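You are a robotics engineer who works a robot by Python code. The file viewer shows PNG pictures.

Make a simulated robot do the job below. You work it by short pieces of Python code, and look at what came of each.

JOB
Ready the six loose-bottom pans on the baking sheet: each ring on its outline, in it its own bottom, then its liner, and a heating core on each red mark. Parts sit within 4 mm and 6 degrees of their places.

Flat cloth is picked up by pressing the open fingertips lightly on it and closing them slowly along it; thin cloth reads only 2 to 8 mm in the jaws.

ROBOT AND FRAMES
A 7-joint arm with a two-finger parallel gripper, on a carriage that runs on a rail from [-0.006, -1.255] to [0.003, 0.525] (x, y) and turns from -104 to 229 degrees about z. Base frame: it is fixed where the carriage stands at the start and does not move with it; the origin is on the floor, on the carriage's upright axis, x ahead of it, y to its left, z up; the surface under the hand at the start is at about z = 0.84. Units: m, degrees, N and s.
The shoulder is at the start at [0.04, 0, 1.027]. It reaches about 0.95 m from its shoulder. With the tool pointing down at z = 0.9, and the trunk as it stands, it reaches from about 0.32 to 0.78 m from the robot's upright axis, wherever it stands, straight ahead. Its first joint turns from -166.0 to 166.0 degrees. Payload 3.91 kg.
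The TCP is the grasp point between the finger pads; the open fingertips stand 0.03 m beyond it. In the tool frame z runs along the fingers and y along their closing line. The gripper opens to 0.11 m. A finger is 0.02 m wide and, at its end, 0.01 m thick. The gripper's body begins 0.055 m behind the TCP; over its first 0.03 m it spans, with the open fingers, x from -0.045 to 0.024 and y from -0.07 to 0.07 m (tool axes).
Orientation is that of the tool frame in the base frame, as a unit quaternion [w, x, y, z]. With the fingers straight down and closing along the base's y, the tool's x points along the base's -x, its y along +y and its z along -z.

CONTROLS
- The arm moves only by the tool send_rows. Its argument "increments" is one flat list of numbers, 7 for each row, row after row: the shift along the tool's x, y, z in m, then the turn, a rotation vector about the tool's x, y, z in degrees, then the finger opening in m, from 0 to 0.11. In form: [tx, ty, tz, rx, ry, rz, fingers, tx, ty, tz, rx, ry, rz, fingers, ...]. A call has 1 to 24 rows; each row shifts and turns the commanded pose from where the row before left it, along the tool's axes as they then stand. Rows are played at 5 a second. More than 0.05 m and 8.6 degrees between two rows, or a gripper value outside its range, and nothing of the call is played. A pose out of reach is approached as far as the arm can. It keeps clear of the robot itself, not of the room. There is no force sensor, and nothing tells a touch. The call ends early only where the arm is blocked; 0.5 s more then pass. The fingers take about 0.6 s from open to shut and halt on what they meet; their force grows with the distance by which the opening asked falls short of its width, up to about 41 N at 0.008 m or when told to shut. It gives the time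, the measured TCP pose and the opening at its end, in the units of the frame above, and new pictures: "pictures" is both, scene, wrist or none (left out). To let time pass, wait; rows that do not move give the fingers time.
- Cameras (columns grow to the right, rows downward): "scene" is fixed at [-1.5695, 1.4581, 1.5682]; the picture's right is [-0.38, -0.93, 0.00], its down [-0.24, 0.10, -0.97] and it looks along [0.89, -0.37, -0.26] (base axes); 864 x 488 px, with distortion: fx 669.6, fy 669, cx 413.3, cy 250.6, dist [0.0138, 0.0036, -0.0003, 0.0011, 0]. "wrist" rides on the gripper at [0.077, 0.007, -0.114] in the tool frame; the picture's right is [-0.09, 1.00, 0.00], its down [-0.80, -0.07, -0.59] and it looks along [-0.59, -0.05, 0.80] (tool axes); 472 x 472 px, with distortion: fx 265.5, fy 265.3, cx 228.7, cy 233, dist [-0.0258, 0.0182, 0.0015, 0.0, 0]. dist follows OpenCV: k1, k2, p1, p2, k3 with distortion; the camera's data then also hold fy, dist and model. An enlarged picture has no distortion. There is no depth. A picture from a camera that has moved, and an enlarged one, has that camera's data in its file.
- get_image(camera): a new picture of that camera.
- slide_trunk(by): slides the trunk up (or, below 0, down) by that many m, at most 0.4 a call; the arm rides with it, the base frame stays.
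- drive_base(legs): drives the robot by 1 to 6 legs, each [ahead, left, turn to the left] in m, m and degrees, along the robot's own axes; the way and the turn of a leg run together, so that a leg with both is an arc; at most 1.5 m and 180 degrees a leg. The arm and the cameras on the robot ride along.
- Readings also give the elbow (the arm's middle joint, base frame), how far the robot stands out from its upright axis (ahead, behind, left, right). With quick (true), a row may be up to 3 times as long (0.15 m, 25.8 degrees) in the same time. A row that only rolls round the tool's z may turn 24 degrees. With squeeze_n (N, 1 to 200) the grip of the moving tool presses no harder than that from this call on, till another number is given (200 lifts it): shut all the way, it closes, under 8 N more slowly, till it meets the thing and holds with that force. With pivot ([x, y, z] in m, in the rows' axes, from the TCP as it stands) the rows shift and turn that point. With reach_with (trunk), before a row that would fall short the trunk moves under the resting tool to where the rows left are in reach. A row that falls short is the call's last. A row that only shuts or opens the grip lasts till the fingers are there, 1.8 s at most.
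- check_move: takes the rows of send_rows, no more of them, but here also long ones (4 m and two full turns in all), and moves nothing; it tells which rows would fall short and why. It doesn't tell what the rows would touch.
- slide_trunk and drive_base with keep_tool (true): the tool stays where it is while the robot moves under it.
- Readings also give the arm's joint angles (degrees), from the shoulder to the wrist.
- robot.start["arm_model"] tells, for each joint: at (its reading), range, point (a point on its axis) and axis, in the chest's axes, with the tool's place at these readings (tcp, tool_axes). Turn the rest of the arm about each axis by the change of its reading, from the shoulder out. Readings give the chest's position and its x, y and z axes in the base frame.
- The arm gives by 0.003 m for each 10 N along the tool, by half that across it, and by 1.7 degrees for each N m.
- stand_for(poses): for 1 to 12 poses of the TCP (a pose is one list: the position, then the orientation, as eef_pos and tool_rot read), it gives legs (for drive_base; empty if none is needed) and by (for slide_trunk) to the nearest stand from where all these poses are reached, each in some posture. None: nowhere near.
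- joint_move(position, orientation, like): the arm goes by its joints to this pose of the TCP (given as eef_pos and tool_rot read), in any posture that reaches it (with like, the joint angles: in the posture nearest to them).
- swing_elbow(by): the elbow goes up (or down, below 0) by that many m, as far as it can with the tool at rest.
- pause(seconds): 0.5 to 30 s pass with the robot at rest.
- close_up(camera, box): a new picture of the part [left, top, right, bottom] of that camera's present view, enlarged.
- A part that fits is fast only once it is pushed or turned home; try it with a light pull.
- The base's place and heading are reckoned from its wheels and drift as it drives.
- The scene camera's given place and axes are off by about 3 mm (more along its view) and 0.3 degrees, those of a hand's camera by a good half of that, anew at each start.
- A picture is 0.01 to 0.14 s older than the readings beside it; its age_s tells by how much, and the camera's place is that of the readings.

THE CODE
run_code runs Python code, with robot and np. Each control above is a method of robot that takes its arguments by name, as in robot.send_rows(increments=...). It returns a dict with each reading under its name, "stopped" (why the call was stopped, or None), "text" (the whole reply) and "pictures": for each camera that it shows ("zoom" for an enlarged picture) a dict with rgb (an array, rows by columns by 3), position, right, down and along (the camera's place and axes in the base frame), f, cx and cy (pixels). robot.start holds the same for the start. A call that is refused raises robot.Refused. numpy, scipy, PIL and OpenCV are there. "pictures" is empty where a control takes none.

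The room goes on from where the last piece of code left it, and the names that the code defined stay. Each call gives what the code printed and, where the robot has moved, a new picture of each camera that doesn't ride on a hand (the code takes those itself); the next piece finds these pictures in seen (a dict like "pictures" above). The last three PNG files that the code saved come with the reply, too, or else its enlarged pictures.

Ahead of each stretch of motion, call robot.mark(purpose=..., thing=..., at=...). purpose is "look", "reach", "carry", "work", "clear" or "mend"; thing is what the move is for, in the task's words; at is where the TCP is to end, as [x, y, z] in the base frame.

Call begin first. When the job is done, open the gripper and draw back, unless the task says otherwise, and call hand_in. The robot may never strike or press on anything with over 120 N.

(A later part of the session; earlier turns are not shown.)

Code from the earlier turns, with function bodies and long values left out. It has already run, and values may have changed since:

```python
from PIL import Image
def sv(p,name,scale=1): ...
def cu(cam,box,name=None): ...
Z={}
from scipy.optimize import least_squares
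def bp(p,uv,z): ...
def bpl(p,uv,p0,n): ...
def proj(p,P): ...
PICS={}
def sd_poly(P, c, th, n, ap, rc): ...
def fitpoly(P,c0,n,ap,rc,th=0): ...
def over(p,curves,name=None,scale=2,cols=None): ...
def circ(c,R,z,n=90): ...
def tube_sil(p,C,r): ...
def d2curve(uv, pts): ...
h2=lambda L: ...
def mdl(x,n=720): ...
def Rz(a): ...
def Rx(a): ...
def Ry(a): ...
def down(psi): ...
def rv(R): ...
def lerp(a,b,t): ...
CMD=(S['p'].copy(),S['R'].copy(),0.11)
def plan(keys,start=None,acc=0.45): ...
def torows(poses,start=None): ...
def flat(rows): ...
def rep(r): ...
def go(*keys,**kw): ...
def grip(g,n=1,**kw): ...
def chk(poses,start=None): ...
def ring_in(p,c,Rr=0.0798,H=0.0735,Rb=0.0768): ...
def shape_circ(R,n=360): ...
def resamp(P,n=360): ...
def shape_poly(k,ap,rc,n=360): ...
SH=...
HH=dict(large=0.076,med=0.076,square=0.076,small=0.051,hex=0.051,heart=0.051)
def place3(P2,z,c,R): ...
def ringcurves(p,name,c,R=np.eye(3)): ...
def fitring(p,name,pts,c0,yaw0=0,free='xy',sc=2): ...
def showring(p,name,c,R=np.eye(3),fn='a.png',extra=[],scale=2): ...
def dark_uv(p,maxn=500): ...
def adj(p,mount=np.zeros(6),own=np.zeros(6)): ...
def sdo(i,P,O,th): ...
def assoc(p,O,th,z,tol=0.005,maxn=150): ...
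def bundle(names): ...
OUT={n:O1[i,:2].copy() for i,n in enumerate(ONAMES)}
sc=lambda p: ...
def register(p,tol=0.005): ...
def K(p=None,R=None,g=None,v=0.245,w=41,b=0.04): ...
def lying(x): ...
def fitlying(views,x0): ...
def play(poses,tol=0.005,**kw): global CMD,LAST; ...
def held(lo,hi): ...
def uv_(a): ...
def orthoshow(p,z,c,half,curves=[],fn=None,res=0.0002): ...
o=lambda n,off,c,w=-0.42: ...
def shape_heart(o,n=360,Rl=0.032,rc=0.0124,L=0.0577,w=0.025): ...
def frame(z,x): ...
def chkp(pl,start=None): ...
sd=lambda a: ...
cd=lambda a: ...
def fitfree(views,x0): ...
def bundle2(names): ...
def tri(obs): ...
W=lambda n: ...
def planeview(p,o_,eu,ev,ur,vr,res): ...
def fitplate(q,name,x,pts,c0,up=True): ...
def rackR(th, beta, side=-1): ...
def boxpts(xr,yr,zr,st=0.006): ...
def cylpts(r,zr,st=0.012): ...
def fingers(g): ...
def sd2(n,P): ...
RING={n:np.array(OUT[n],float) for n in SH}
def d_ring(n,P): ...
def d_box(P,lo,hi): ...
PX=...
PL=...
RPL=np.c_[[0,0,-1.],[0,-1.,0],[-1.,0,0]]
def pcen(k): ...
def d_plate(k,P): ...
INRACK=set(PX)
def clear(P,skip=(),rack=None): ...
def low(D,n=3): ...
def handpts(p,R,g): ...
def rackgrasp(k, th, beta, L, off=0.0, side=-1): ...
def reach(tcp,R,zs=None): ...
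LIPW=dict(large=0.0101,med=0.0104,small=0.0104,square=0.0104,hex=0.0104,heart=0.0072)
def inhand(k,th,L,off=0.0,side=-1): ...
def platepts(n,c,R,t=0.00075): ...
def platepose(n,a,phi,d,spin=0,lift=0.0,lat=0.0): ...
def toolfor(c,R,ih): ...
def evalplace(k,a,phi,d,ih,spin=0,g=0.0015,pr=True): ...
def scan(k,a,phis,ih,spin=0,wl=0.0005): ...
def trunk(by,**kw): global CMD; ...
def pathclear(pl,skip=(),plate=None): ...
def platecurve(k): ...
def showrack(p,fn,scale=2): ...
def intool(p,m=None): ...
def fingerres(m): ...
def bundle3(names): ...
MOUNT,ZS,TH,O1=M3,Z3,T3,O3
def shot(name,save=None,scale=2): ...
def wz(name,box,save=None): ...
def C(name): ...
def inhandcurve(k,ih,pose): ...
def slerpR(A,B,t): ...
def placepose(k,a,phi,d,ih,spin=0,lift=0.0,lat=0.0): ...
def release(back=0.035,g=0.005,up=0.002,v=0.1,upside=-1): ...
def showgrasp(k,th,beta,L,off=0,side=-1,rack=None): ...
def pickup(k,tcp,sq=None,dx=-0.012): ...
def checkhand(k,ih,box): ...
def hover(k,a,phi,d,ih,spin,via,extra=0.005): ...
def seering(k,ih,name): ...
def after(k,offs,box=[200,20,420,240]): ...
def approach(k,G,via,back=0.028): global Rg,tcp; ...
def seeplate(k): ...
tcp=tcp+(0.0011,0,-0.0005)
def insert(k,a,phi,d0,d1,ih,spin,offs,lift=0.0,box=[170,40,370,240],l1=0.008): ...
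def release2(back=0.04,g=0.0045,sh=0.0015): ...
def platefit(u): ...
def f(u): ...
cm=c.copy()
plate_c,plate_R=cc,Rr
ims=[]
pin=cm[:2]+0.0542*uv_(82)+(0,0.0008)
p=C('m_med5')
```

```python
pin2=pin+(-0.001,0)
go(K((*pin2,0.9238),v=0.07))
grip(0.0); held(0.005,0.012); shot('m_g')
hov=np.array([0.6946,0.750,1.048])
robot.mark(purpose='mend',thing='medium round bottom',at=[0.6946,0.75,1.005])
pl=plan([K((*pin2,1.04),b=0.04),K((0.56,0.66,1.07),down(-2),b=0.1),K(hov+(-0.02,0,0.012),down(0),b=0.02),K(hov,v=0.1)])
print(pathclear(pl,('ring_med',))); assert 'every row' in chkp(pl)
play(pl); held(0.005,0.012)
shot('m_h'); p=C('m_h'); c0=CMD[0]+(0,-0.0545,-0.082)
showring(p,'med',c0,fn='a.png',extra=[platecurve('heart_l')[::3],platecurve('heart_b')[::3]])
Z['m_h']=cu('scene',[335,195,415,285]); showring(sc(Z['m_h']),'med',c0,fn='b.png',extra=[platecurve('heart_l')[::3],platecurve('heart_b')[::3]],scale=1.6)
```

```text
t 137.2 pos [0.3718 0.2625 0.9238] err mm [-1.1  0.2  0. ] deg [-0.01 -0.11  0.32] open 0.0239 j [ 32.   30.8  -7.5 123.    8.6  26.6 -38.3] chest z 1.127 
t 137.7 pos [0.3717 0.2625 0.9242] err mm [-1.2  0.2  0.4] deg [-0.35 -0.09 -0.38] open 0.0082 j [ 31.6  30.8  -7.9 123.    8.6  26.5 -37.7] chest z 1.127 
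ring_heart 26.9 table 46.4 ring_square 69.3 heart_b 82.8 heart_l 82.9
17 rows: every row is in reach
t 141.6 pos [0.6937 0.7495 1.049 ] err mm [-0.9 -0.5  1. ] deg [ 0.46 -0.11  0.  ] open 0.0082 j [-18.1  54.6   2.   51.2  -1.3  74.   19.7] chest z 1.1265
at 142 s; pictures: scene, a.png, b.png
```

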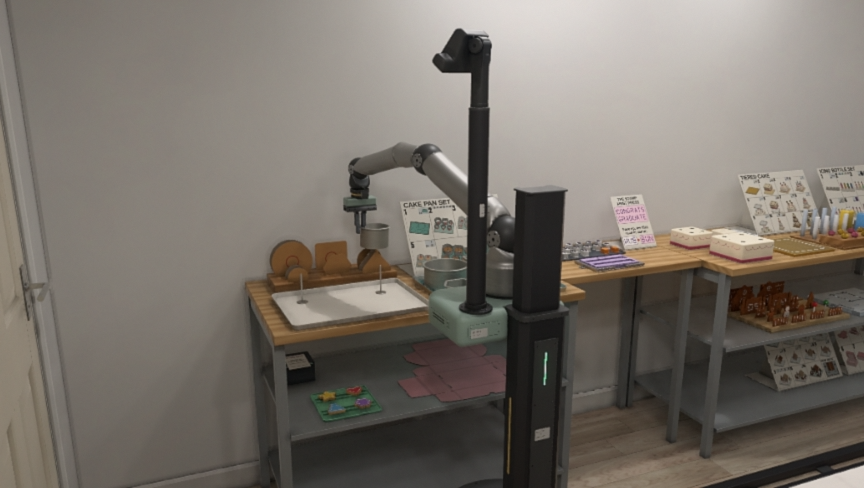

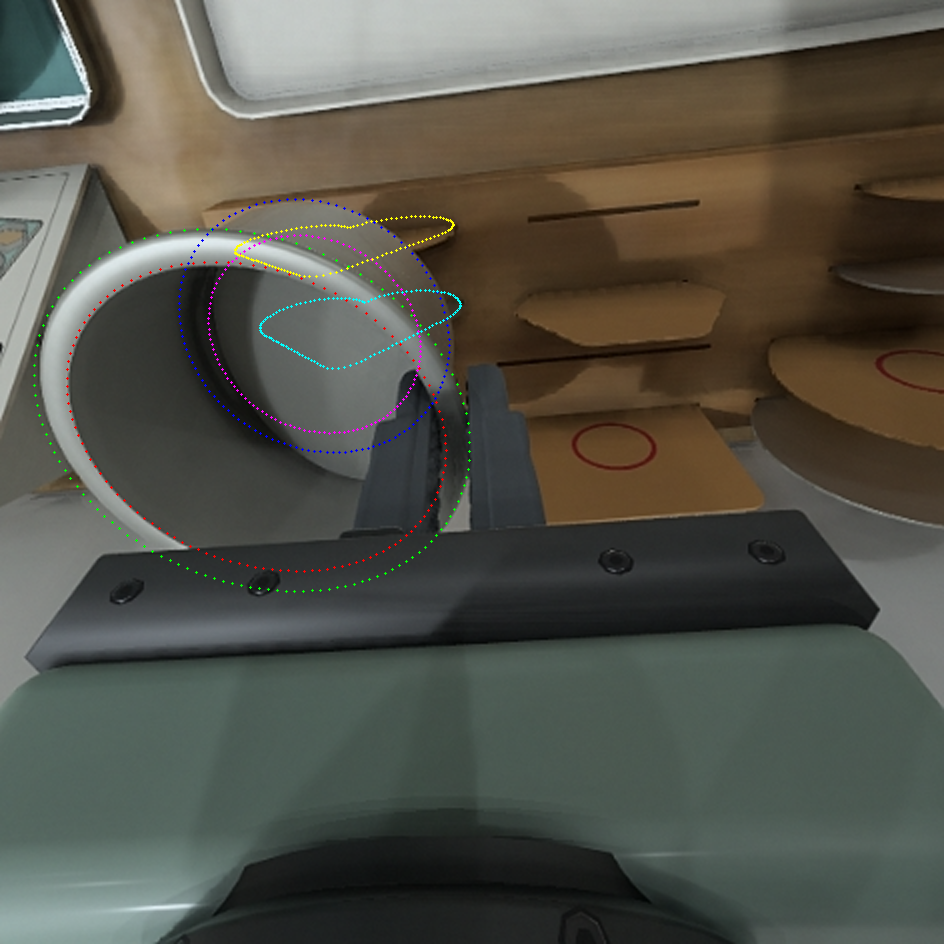

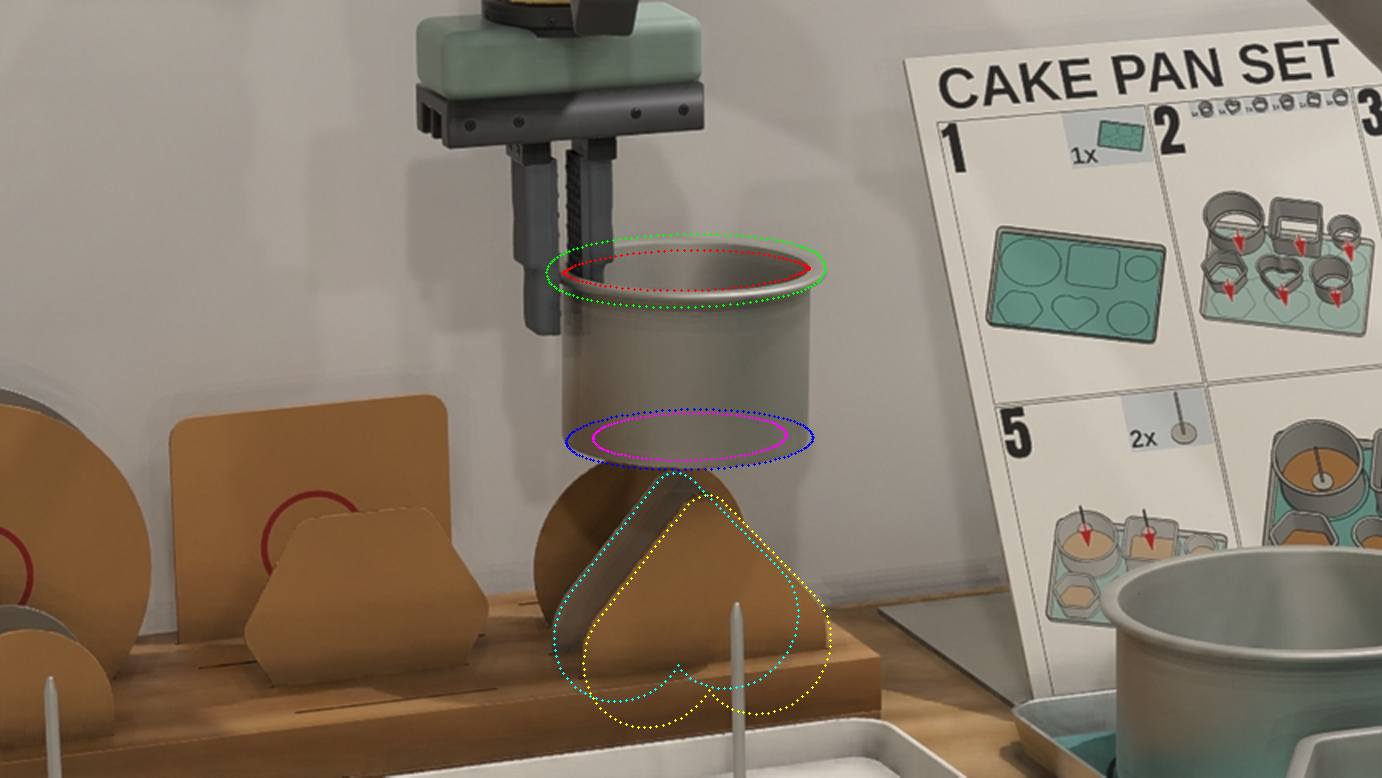

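```python
wz('m_hz',[70,95,250,275]); p=C('m_hz')
im=np.asarray(p['rgb']).astype(float); Image.fromarray((255*(im/255)**0.65).astype(np.uint8)).resize((944,944),Image.LANCZOS).save('a.png')
Z['m_h2']=cu('scene',[350,218,400,258],'b.png')
```

```text
at 142 s; pictures: a.png, b.png
```

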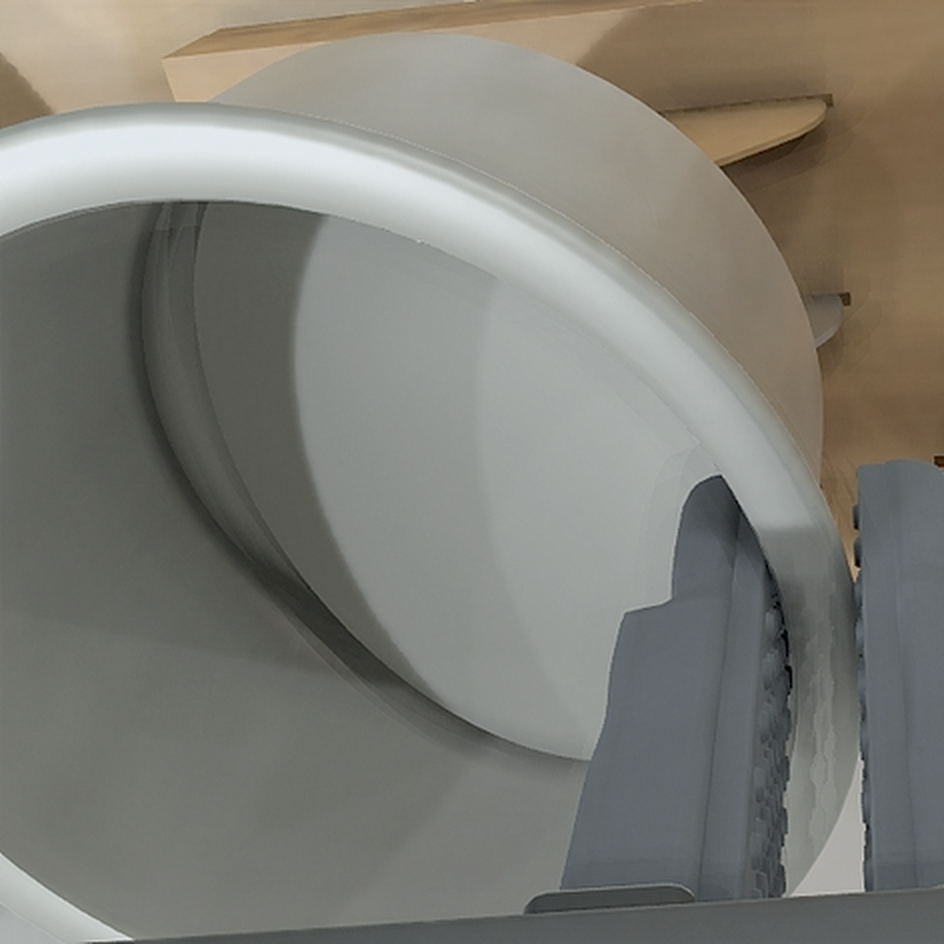

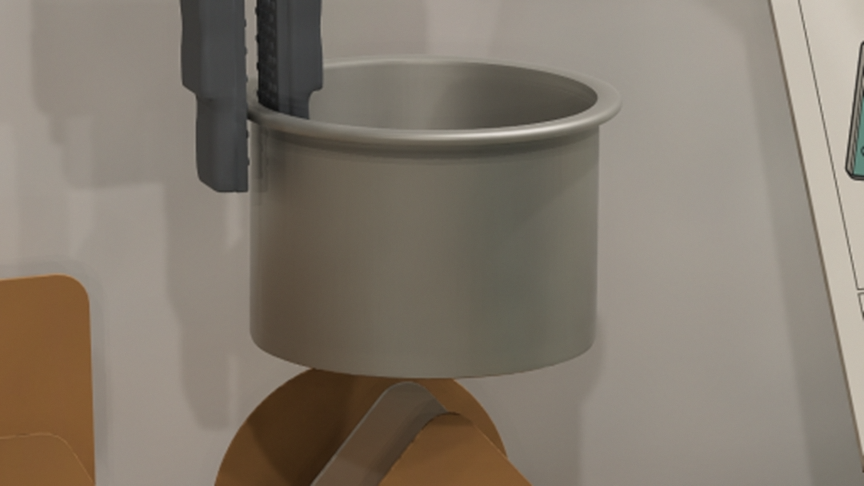

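```python
p=C('m_hz')
ch_,Rh_=fitring(p,'med',dict(ro=[(20,120),(170,102),(350,130),(560,215),(720,360),(830,520),(858,700)],ri=[(20,228),(180,200),(400,235),(620,360),(740,500),(60,897)],bo=[(230,97),(420,33),(560,65),(700,145),(800,285),(822,420)]),c0,free='xyzab')
pts=h2([(205,207),(194,300),(215,420),(290,570),(400,675),(500,737),(590,762)])
def platefit2(u,c=ch_,R=Rh_):
    a,phi,d=u[:3]; Rr=Rz(a)@Ry(phi); P=platepts('med',np.zeros(3),Rr); return c+R@np.r_[d*1e-3*uv_(a),-P[:,2].min()],R@Rr
s=least_squares(lambda u:d2curve(proj(p,place3(SH['med'](-0.0015),0.0009,*platefit2(u))),pts),[-90,26,-4.5],diff_step=1e-3); print(s.x,s.fun.round(1))
showring(p,'med',ch_,Rh_,fn='a.png',extra=[place3(SH['med'](-0.0015),0.0009,*platefit2(s.x))[::3]])
print('heart liner slot end in this picture',bp(p,h2([(830,100)]),0.871),'heart bottom',bp(p,h2([(848,298)]),0.871))
print('ring bottom from scene',bpl(sc(Z['m_h2']),[(251,335),(596,338)],(ch_[0],0,0),(1,0,0)).mean(0),'apex',bpl(sc(Z['m_h2']),[(407,382)],(0.7146,0,0),(1,0,0)),bpl(sc(Z['m_h2']),[(452,412)],(0.6745,0,0),(1,0,0)))
```

```text
med fit [ 0.6957  0.6982  0.9679  1.9986 -0.9007  0.    ] res [-2.  -1.8 -0.  -2.6  2.1 -1.   3.2  4.   3.6  1.2 -0.2 -0.3 -0.3  0.7 -0.8  1.7 -1.4 -1.1  2.6]
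[-87.9288  23.2801  -5.565 ] [-0.7  0.9  0.4 -1.7  1.1  0.1 -0.3]
heart liner slot end in this picture [[0.6766 0.7534 0.871 ]] heart bottom [[0.7164 0.7538 0.871 ]]
ring bottom from scene [0.6957 0.6964 0.966 ] apex [[0.7146 0.6961 0.9472]] [[0.6745 0.6955 0.9474]]
at 142 s; pictures: a.png
```

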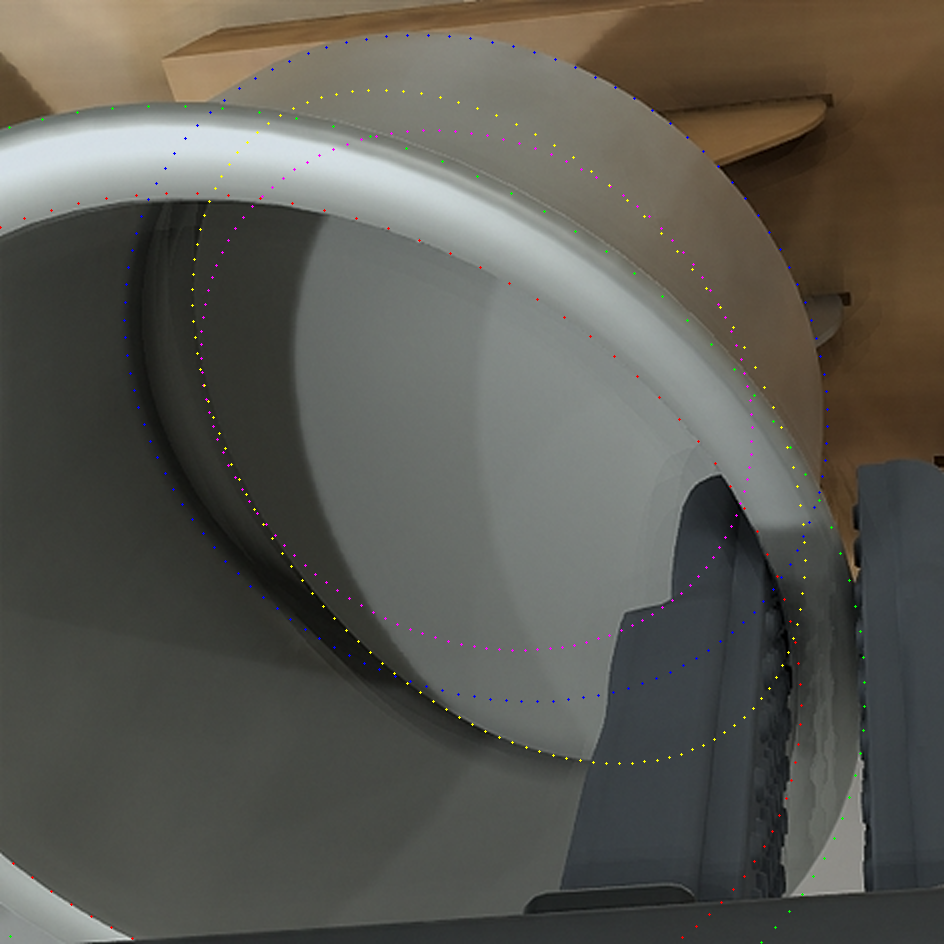

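```python
t1=np.array([0.6953,0.748,1.006])
go(K(t1+(0,0,0.03),v=0.05,b=0.004),K(t1+(0,0,0.009),v=0.05,b=0.003),K(t1,v=0.012),tol=0.006)
def bright(p,fn): im=np.asarray(p['rgb']).astype(float); Image.fromarray((255*(im/255)**0.65).astype(np.uint8)).resize((944,944),Image.LANCZOS).save(fn)
bright(wz('m_pz',[70,95,250,275]),'a.png'); Z['m_p']=cu('scene',[340,222,404,275],'b.png')
```

```text
t 143.6 pos [0.6941 0.7478 1.0087] err mm [-1.2 -0.2  2.7] deg [0.   0.11 0.11] open 0.0082 j [-18.1  57.    1.8  53.4  -1.5  69.7  19.7] chest z 1.1265
at 144 s; pictures: scene, a.png, b.png
```

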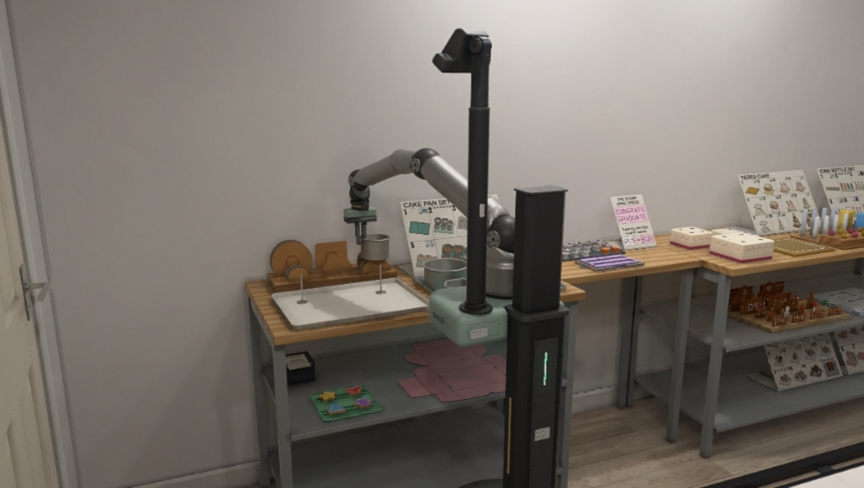

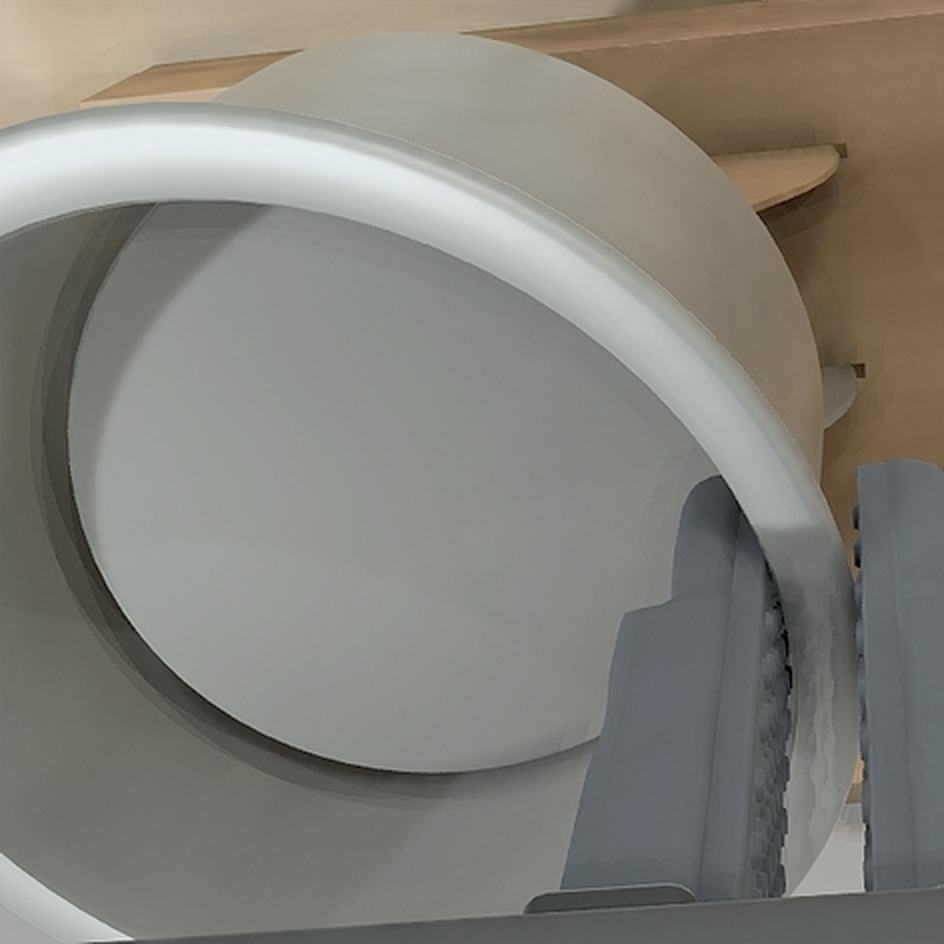

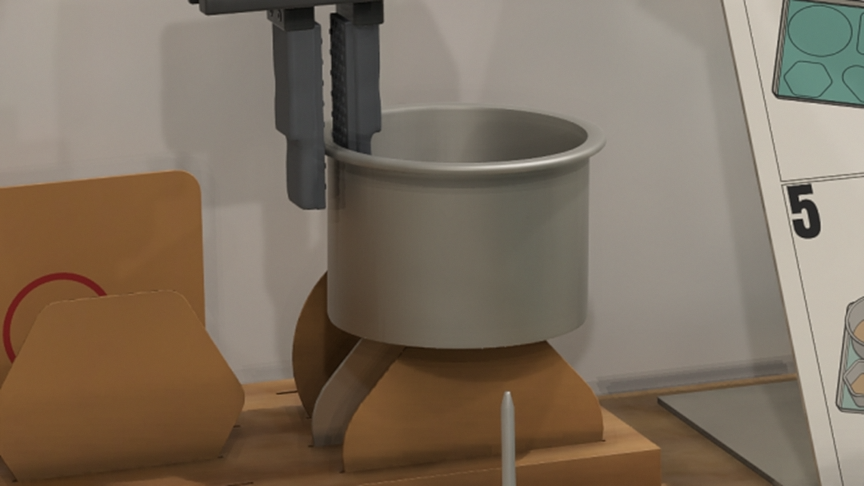

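```python
go(K(t1+(0,0,0.026),v=0.025,b=0.003),K(t1+(0,0,0.05),v=0.08))
wz('m_uz',[70,95,250,275]); bright(PICS['m_uz'],'a.png'); p=C('m_uz')
c1=ch_+(CMD[0]-hov); showring(p,'med',c1,Rh_,fn='b.png',extra=[place3(SH['med'](-0.0015),0.0035,c1,Rh_)[::3]])
Z['m_u']=cu('scene',[300,215,410,290]); over(sc(Z['m_u']),[platecurve(j)[::4] for j in sorted(INRACK)],'c.png',1.3,cols=[(0,255,0)]*12);
```

```text
t 145.4 pos [0.6963 0.7474 1.0577] err mm [ 1.  -0.6  1.7] deg [0.   0.11 0.11] open 0.0082 j [-18.2  54.8   1.8  49.5  -1.4  75.8  19.7] chest z 1.1265
at 145 s; pictures: scene, a.png, b.png, c.png
```

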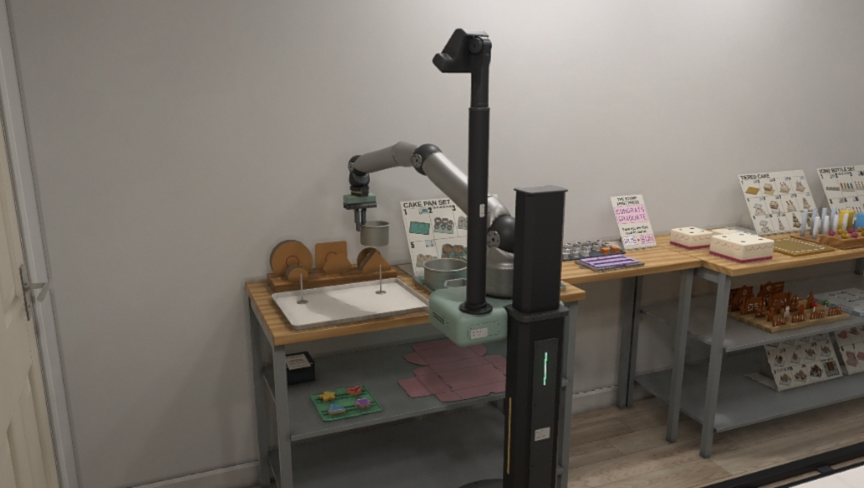

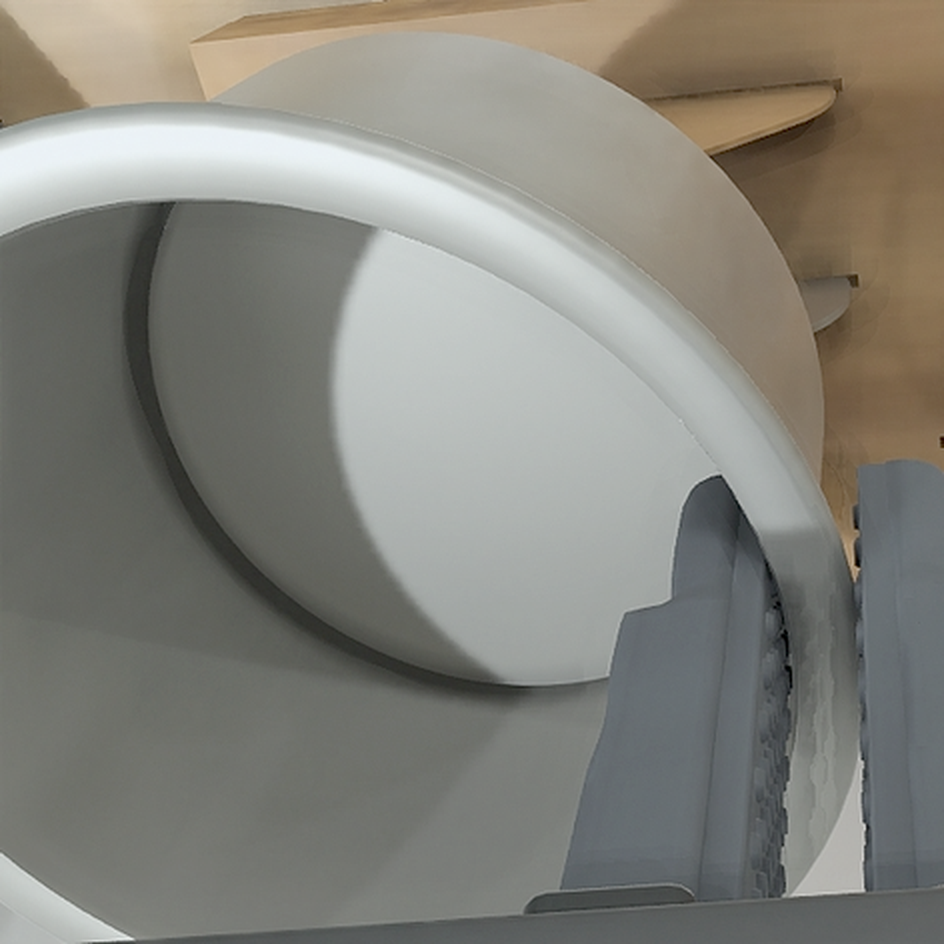

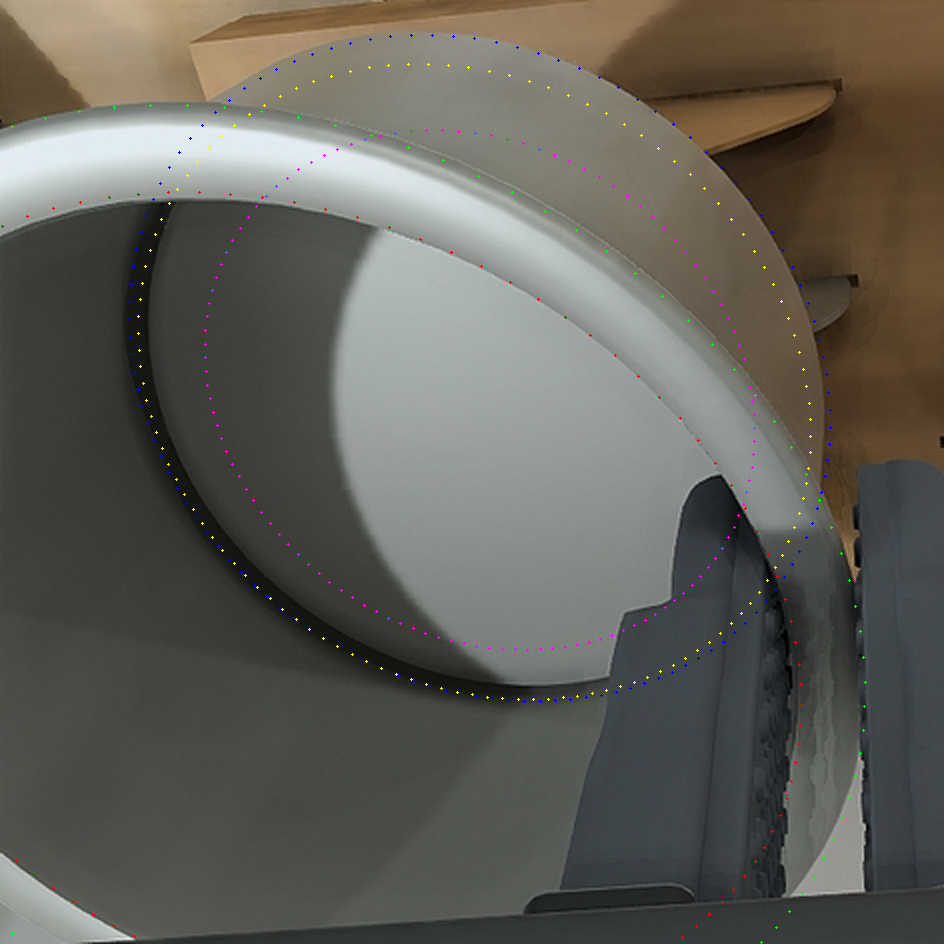

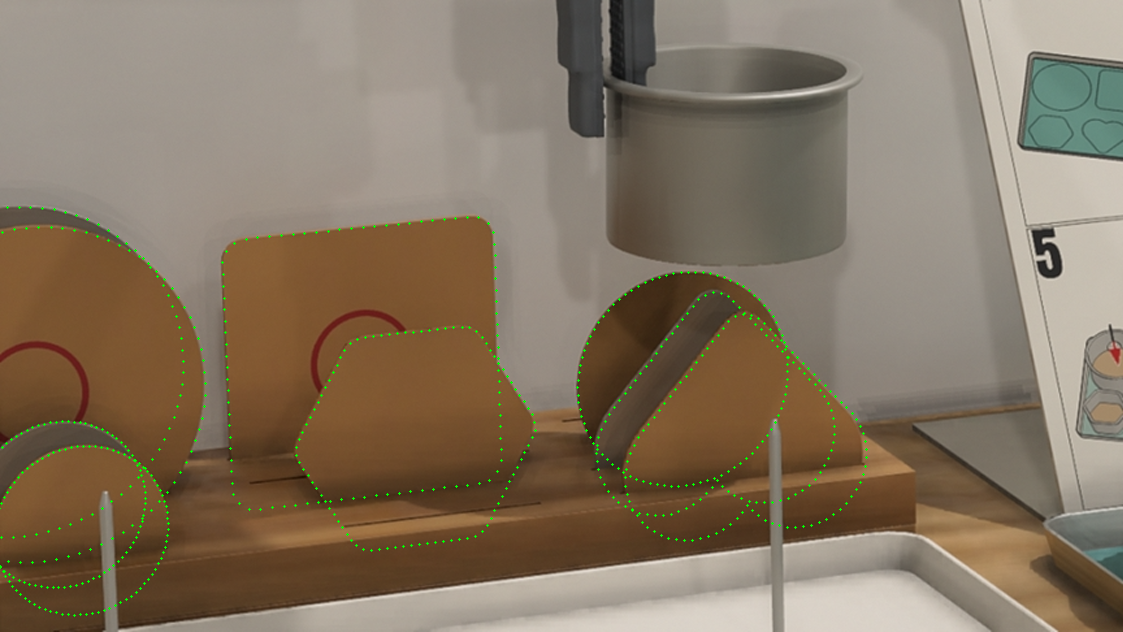

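```python
tp=OUT['med']+(0,0.0535)+(0.0005,0.0003)
robot.mark(purpose='mend',thing='medium round ring',at=[*tp,0.924])
pl=plan([K((0.56,0.66,1.07),b=0.1),K((*tp,1.03),b=0.04),K((*tp,0.935),v=0.15)]); assert 'every row' in chkp(pl)
play(pl); held(0.005,0.012)
shot('m_back'); p=C('m_back')
orthoshow(p,ZS,OUT['med'],0.075,[o('med',0.005,OUT['med'])],'a.png')
orthoshow(p,ZS+0.011+0.074-0.001,OUT['med'],0.075,[o('med',0.0076,OUT['med']),o('med',0.0008,OUT['med'])],'b.png')
orthoshow(p,ZS+0.011-0.001,OUT['med'],0.075,[o('med',0.0013,OUT['med'])],'c.png');
```

```text
17 rows: every row is in reach
t 149.2 pos [0.3637 0.2669 0.9368] err mm [-1.   0.6  1.8] deg [0.11 0.11 0.11] open 0.0083 j [ 31.8  28.5  -7.9 124.4   8.1  27.6 -45.8] chest z 1.1265
at 149 s; pictures: scene, a.png, b.png, c.png
```

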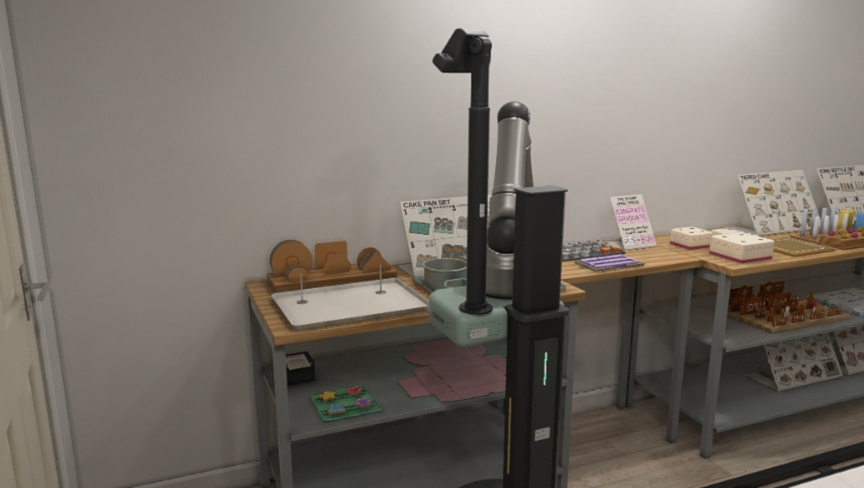

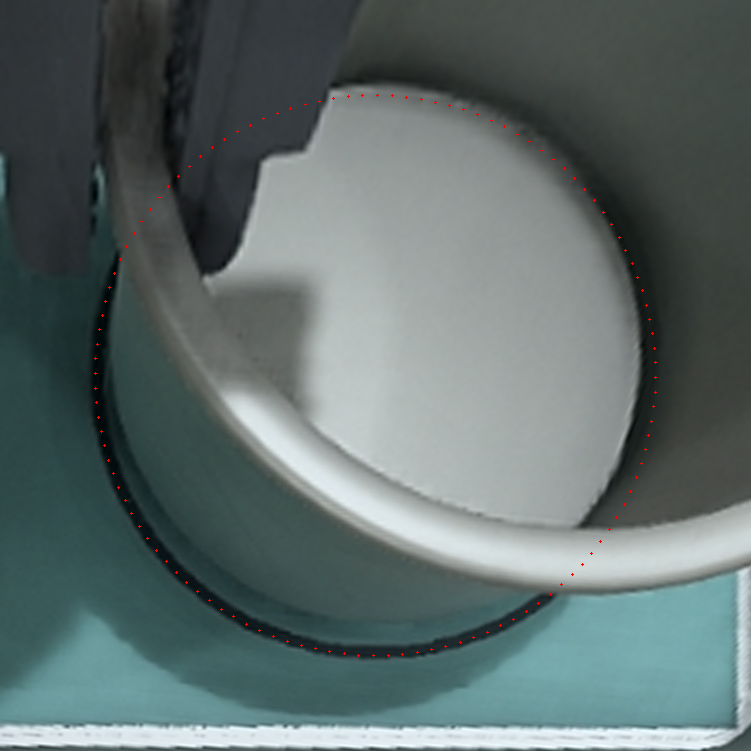

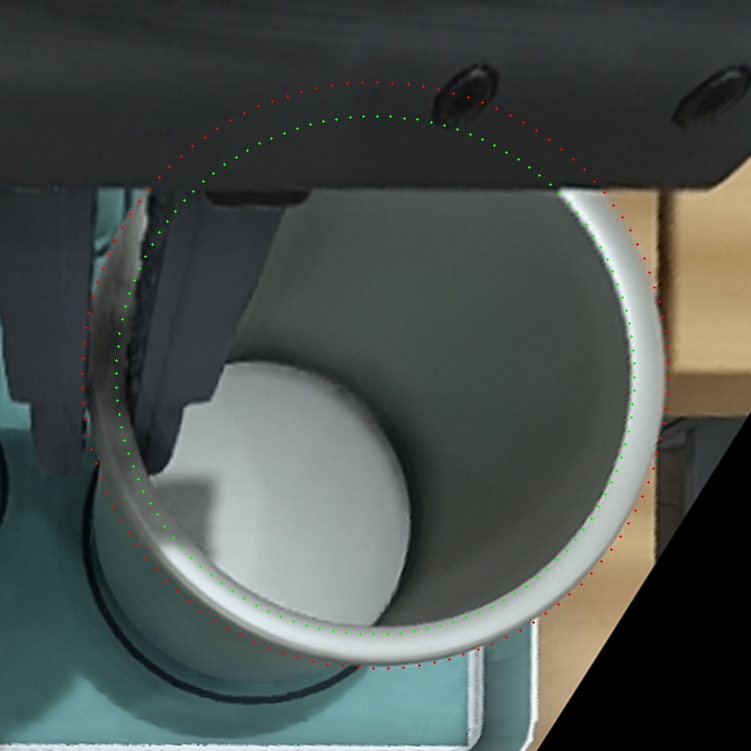

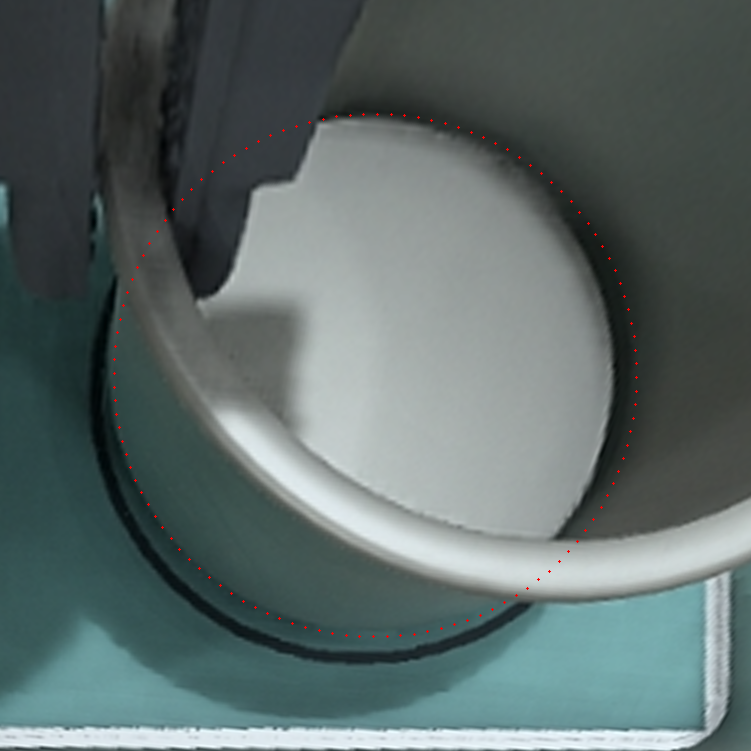

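```python
go(K((CMD[0][0]-0.0003,CMD[0][1],0.9228),v=0.04))
robot.mark(purpose='clear',thing='medium round ring',at=[*CMD[0][:2],1.0])
grip(0.022); shot('m_rel'); p=C('m_rel')
orthoshow(p,ZS,OUT['med'],0.075,[o('med',0.005,OUT['med']),o('med',0.0013,OUT['med'])],'c.png')
k='large_b'; THING='large round bottom'; G=dict(th=48,beta=15,L=0.011,off=0.0)
pl=approach(k,G,[((*CMD[0][:2],1.01),0.0,0.03),((0.60,0.72,1.07),0.7,0.1)])
robot.mark(purpose='reach',thing=THING,at=list(tcp))
play(pl); seeplate(k)
```

```text
t 149.8 pos [0.3642 0.2676 0.9252] err mm [-0.2  1.3  2.4] deg [-0.69 -0.11  0.  ] open 0.0082 j [ 31.8  29.8  -7.8 124.8   8.1  25.4 -45.8] chest z 1.1266 
t 150.4 pos [0.3647 0.2651 0.9236] err mm [ 0.3 -1.2  0.8] deg [-0.11 -0.23  0.  ] open 0.0223 j [ 32.4  30.   -7.2 124.7   8.5  25.4 -46.4] chest z 1.1264 
ring_med 5.7 large_l 16.6 ring_heart 16.6 large_b 18.1 square_l 19.9 | grasp large_l 16.3 square_l 17.3 wall 21.7 max reach 0.738
22 rows: every row is in reach
t 154.9 pos [0.7806 0.9003 1.0021] err mm [-0.6 -0.5  1.3] deg [ 0.05 -0.03  0.  ] open 0.0163 j [-18.4  70.5   0.3  38.8  52.5  48.6  86.7] chest z 1.1265
at 155 s; pictures: scene, c.png, a.png, b.png
```

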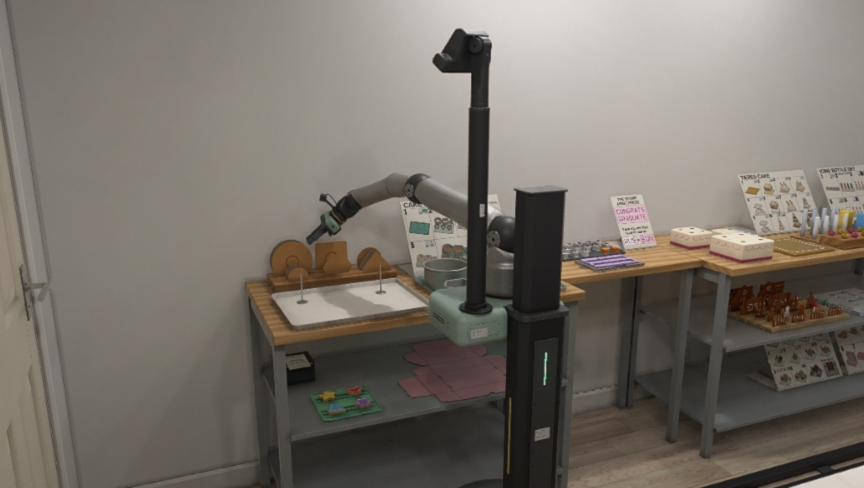

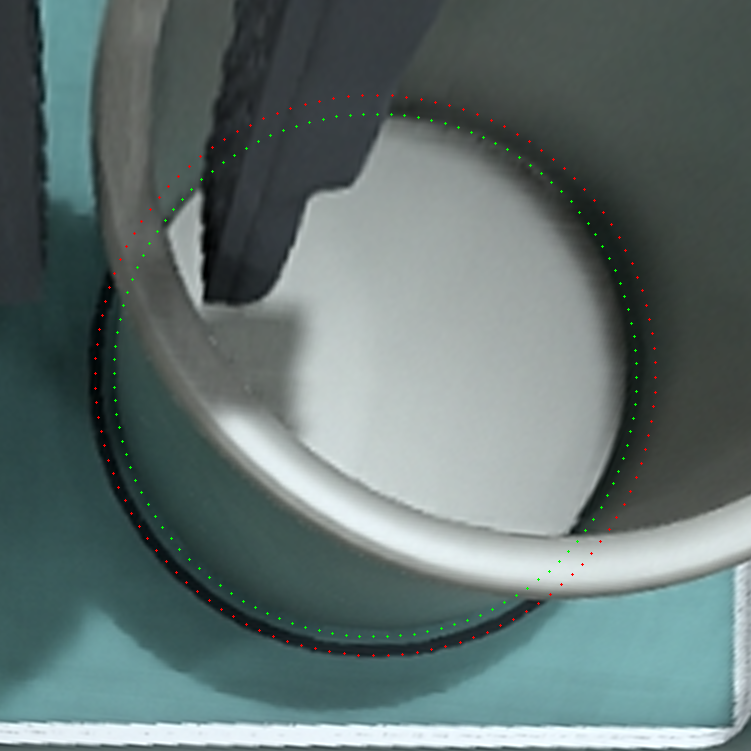

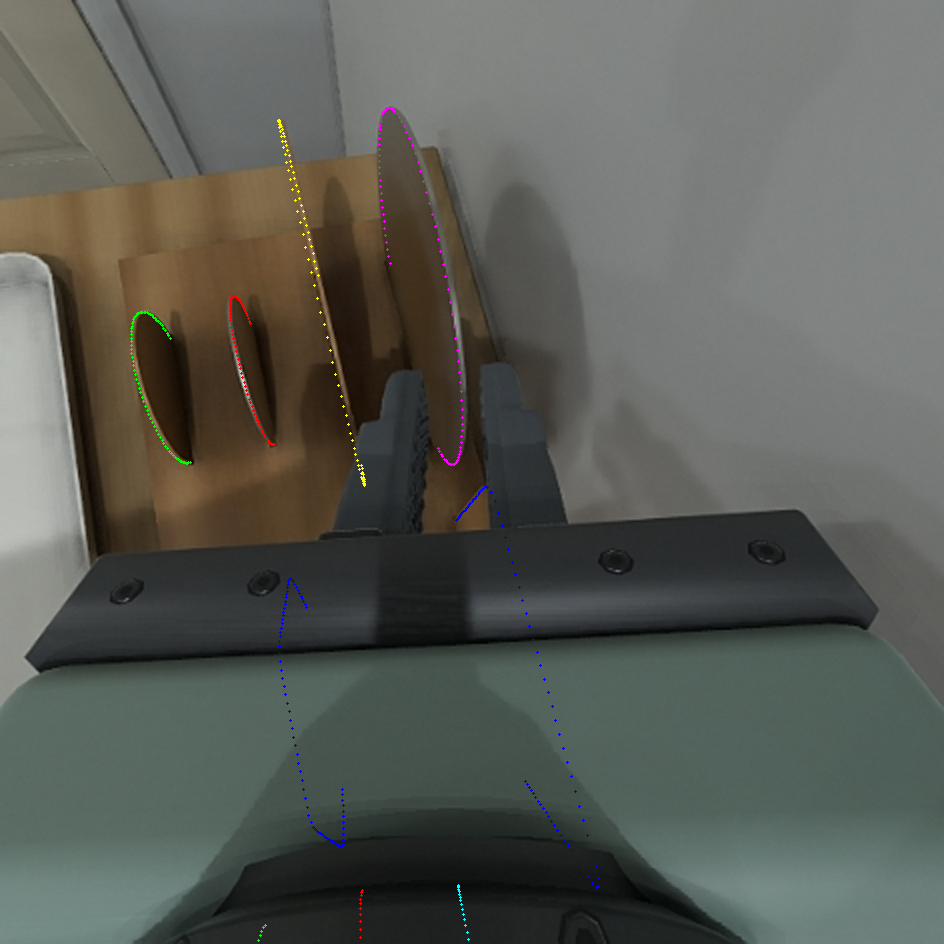

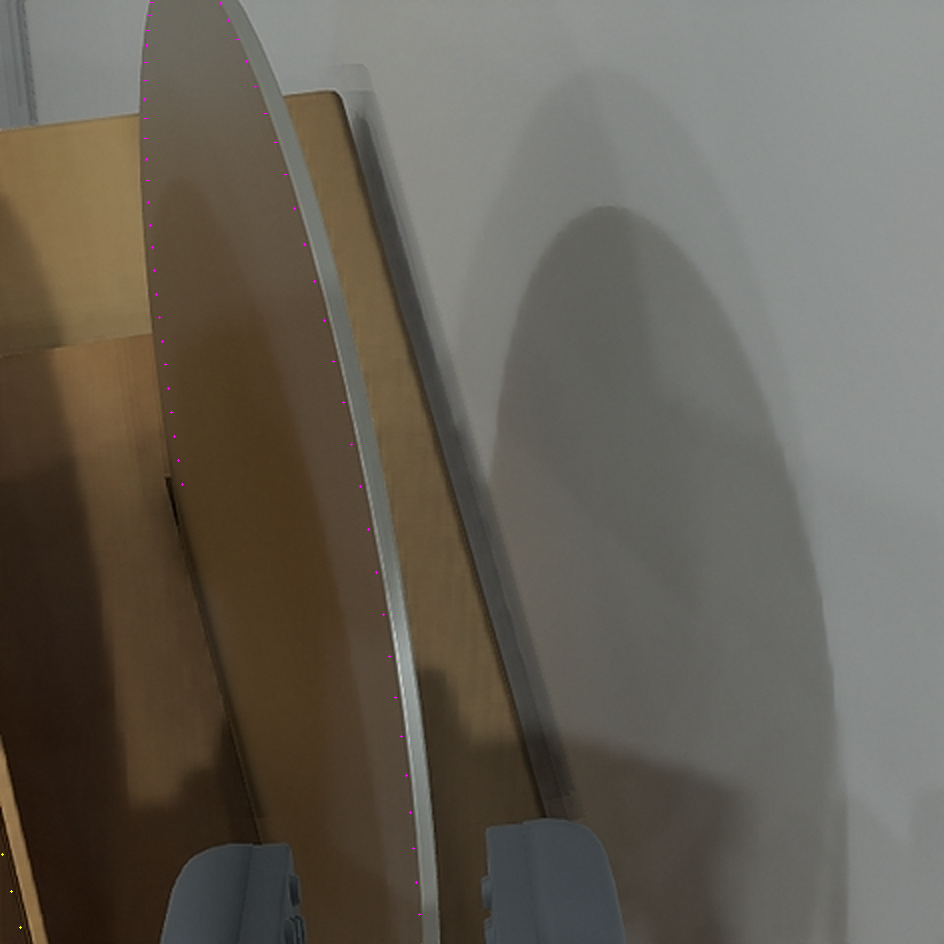

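```python
tcp=tcp+(0.0007,0,-0.0007)
pickup(k,tcp,sq=18,dx=-0.008)
ih=inhand(k,G['th'],G['L']); checkhand(k,ih,[255,195,365,290])
```

```text
t 156.0 pos [0.7885 0.9202 0.9832] err mm [-0.7 -0.7  1.2] deg [ 0.04 -0.18 -0.06] open 0.0163 j [-20.1  77.5  -1.3  27.4  51.   50.6  91.7] chest z 1.1265 
t 157.2 pos [0.787  0.9197 0.9843] err mm [-2.2 -1.2  2.3] deg [-0.16  0.26  0.55] open 0.0031 j [-20.   78.1  -1.5  26.1  50.8  51.8  92.4] chest z 1.1265 
t 158.7 pos [0.7808 0.9194 1.0493] err mm [-0.4 -1.5  2.3] deg [-0.15  0.04  0.27] open 0.0013 j [-20.4  69.8  -1.8  32.5  49.8  52.5  94.2] chest z 1.1265
at 159 s; pictures: scene, a.png, b.png
```

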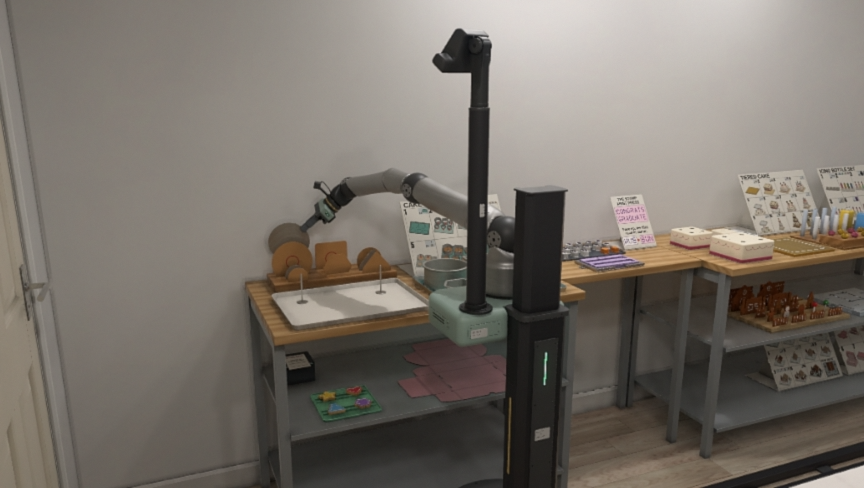

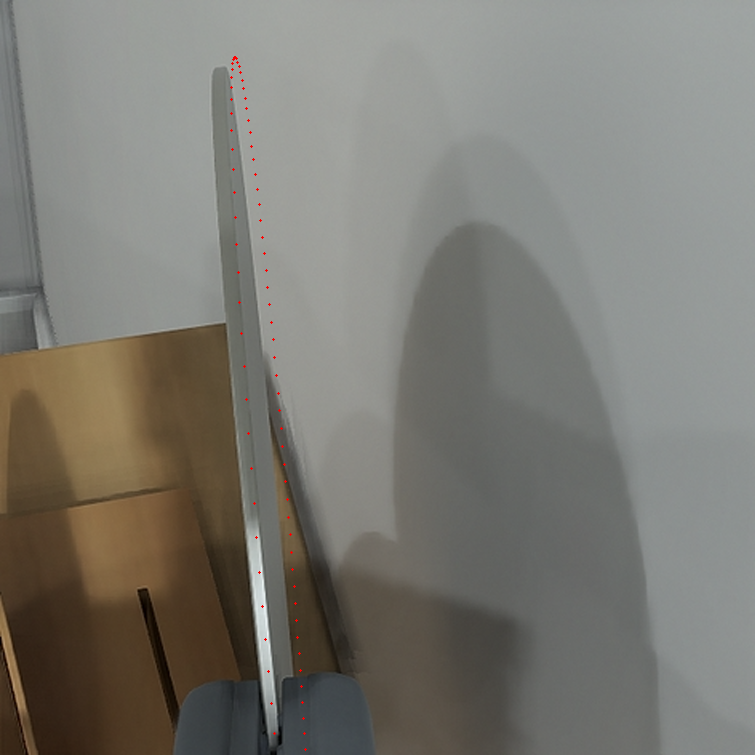

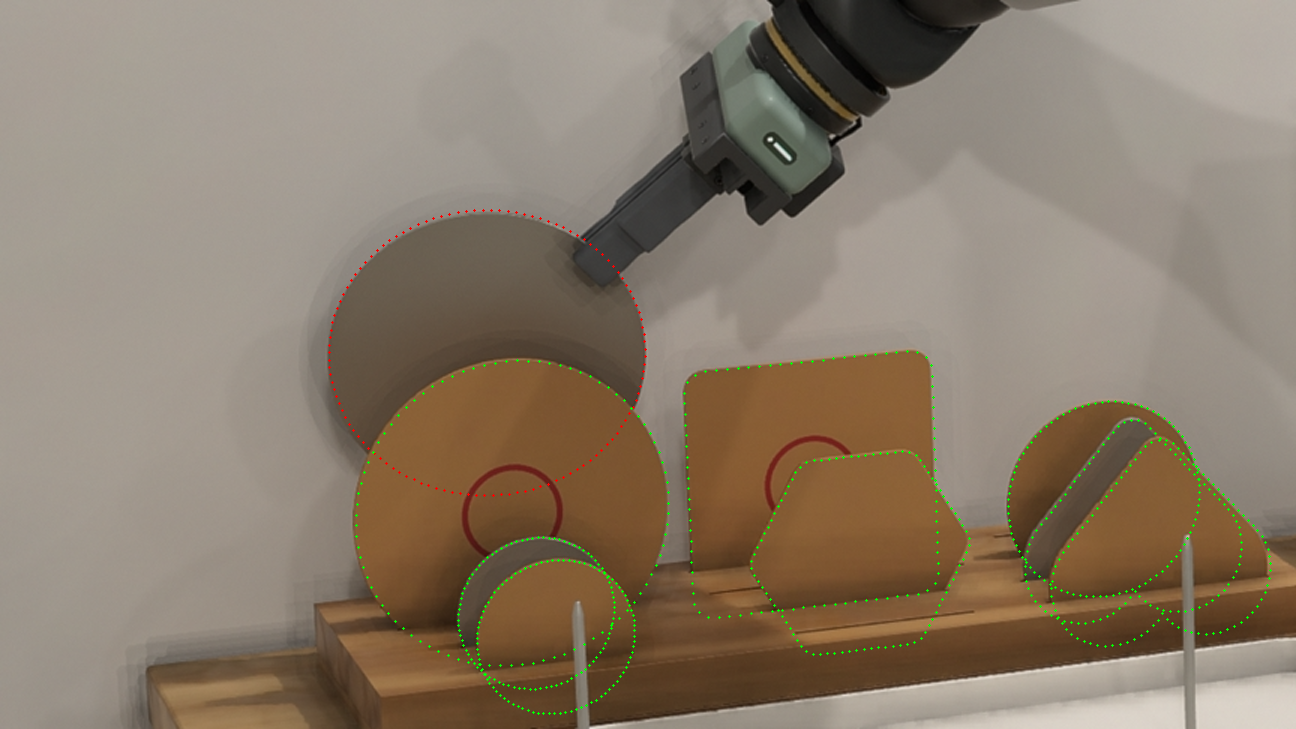

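```python
import inspect
print(PX,PL,INRACK,RPL,LIPW,HH,RING)
for n in SH: 
    s=SH[n](0); print(n,s.min(0),s.max(0))
```

```text
{'small_l': 0.6738000000000001, 'hex_b': 0.6738000000000001, 'heart_l': 0.6738000000000001, 'small_b': 0.7148, 'hex_l': 0.7148, 'heart_b': 0.7148, 'large_l': 0.7548, 'square_b': 0.7548, 'med_l': 0.7548, 'large_b': 0.7948000000000001, 'square_l': 0.7948000000000001, 'med_b': 0.7948000000000001} {'large_l': (0.9892, 0.9212), 'large_b': (0.9892, 0.9212), 'small_l': (0.9892, 0.8835), 'small_b': (0.9892, 0.8835), 'med_l': (0.6977, 0.8966999999999999), 'med_b': (0.6977, 0.8966999999999999), 'hex_b': (0.8328, 0.895), 'hex_l': (0.8328, 0.895), 'square_b': (0.8338, 0.909), 'square_l': (0.8338, 0.909), 'heart_l': (0.6962, 0.8776999999999999), 'heart_b': (0.6962, 0.8776999999999999)} {'large_l', 'hex_l', 'med_l', 'square_l', 'small_l', 'heart_l', 'small_b', 'heart_b'} [[ 0.  0. -1.]
 [ 0. -1.  0.]
 [-1.  0.  0.]] {'large': 0.0101, 'med': 0.0104, 'small': 0.0104, 'square': 0.0104, 'hex': 0.0104, 'heart': 0.0072} {'large': 0.076, 'med': 0.076, 'square': 0.076, 'small': 0.051, 'hex': 0.051, 'heart': 0.051} {'large': array([0.5161, 0.4893]), 'med': array([0.3642, 0.2125]), 'small': array([0.5358, 0.1917]), 'square': array([0.525 , 0.3224]), 'hex': array([0.3593, 0.5051]), 'heart': array([0.3808, 0.3581])}
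large [-0.0755 -0.0755] [0.0755 0.0755]
med [-0.051 -0.051] [0.051 0.051]
small [-0.038 -0.038] [0.038 0.038]
square [-0.0635 -0.0635] [0.0635 0.0635]
hex [-0.0493 -0.055 ] [0.0493 0.055 ]
heart [-0.0701 -0.057 ] [0.032 0.057]
at 159 s; pictures: none, as the robot has not moved
```

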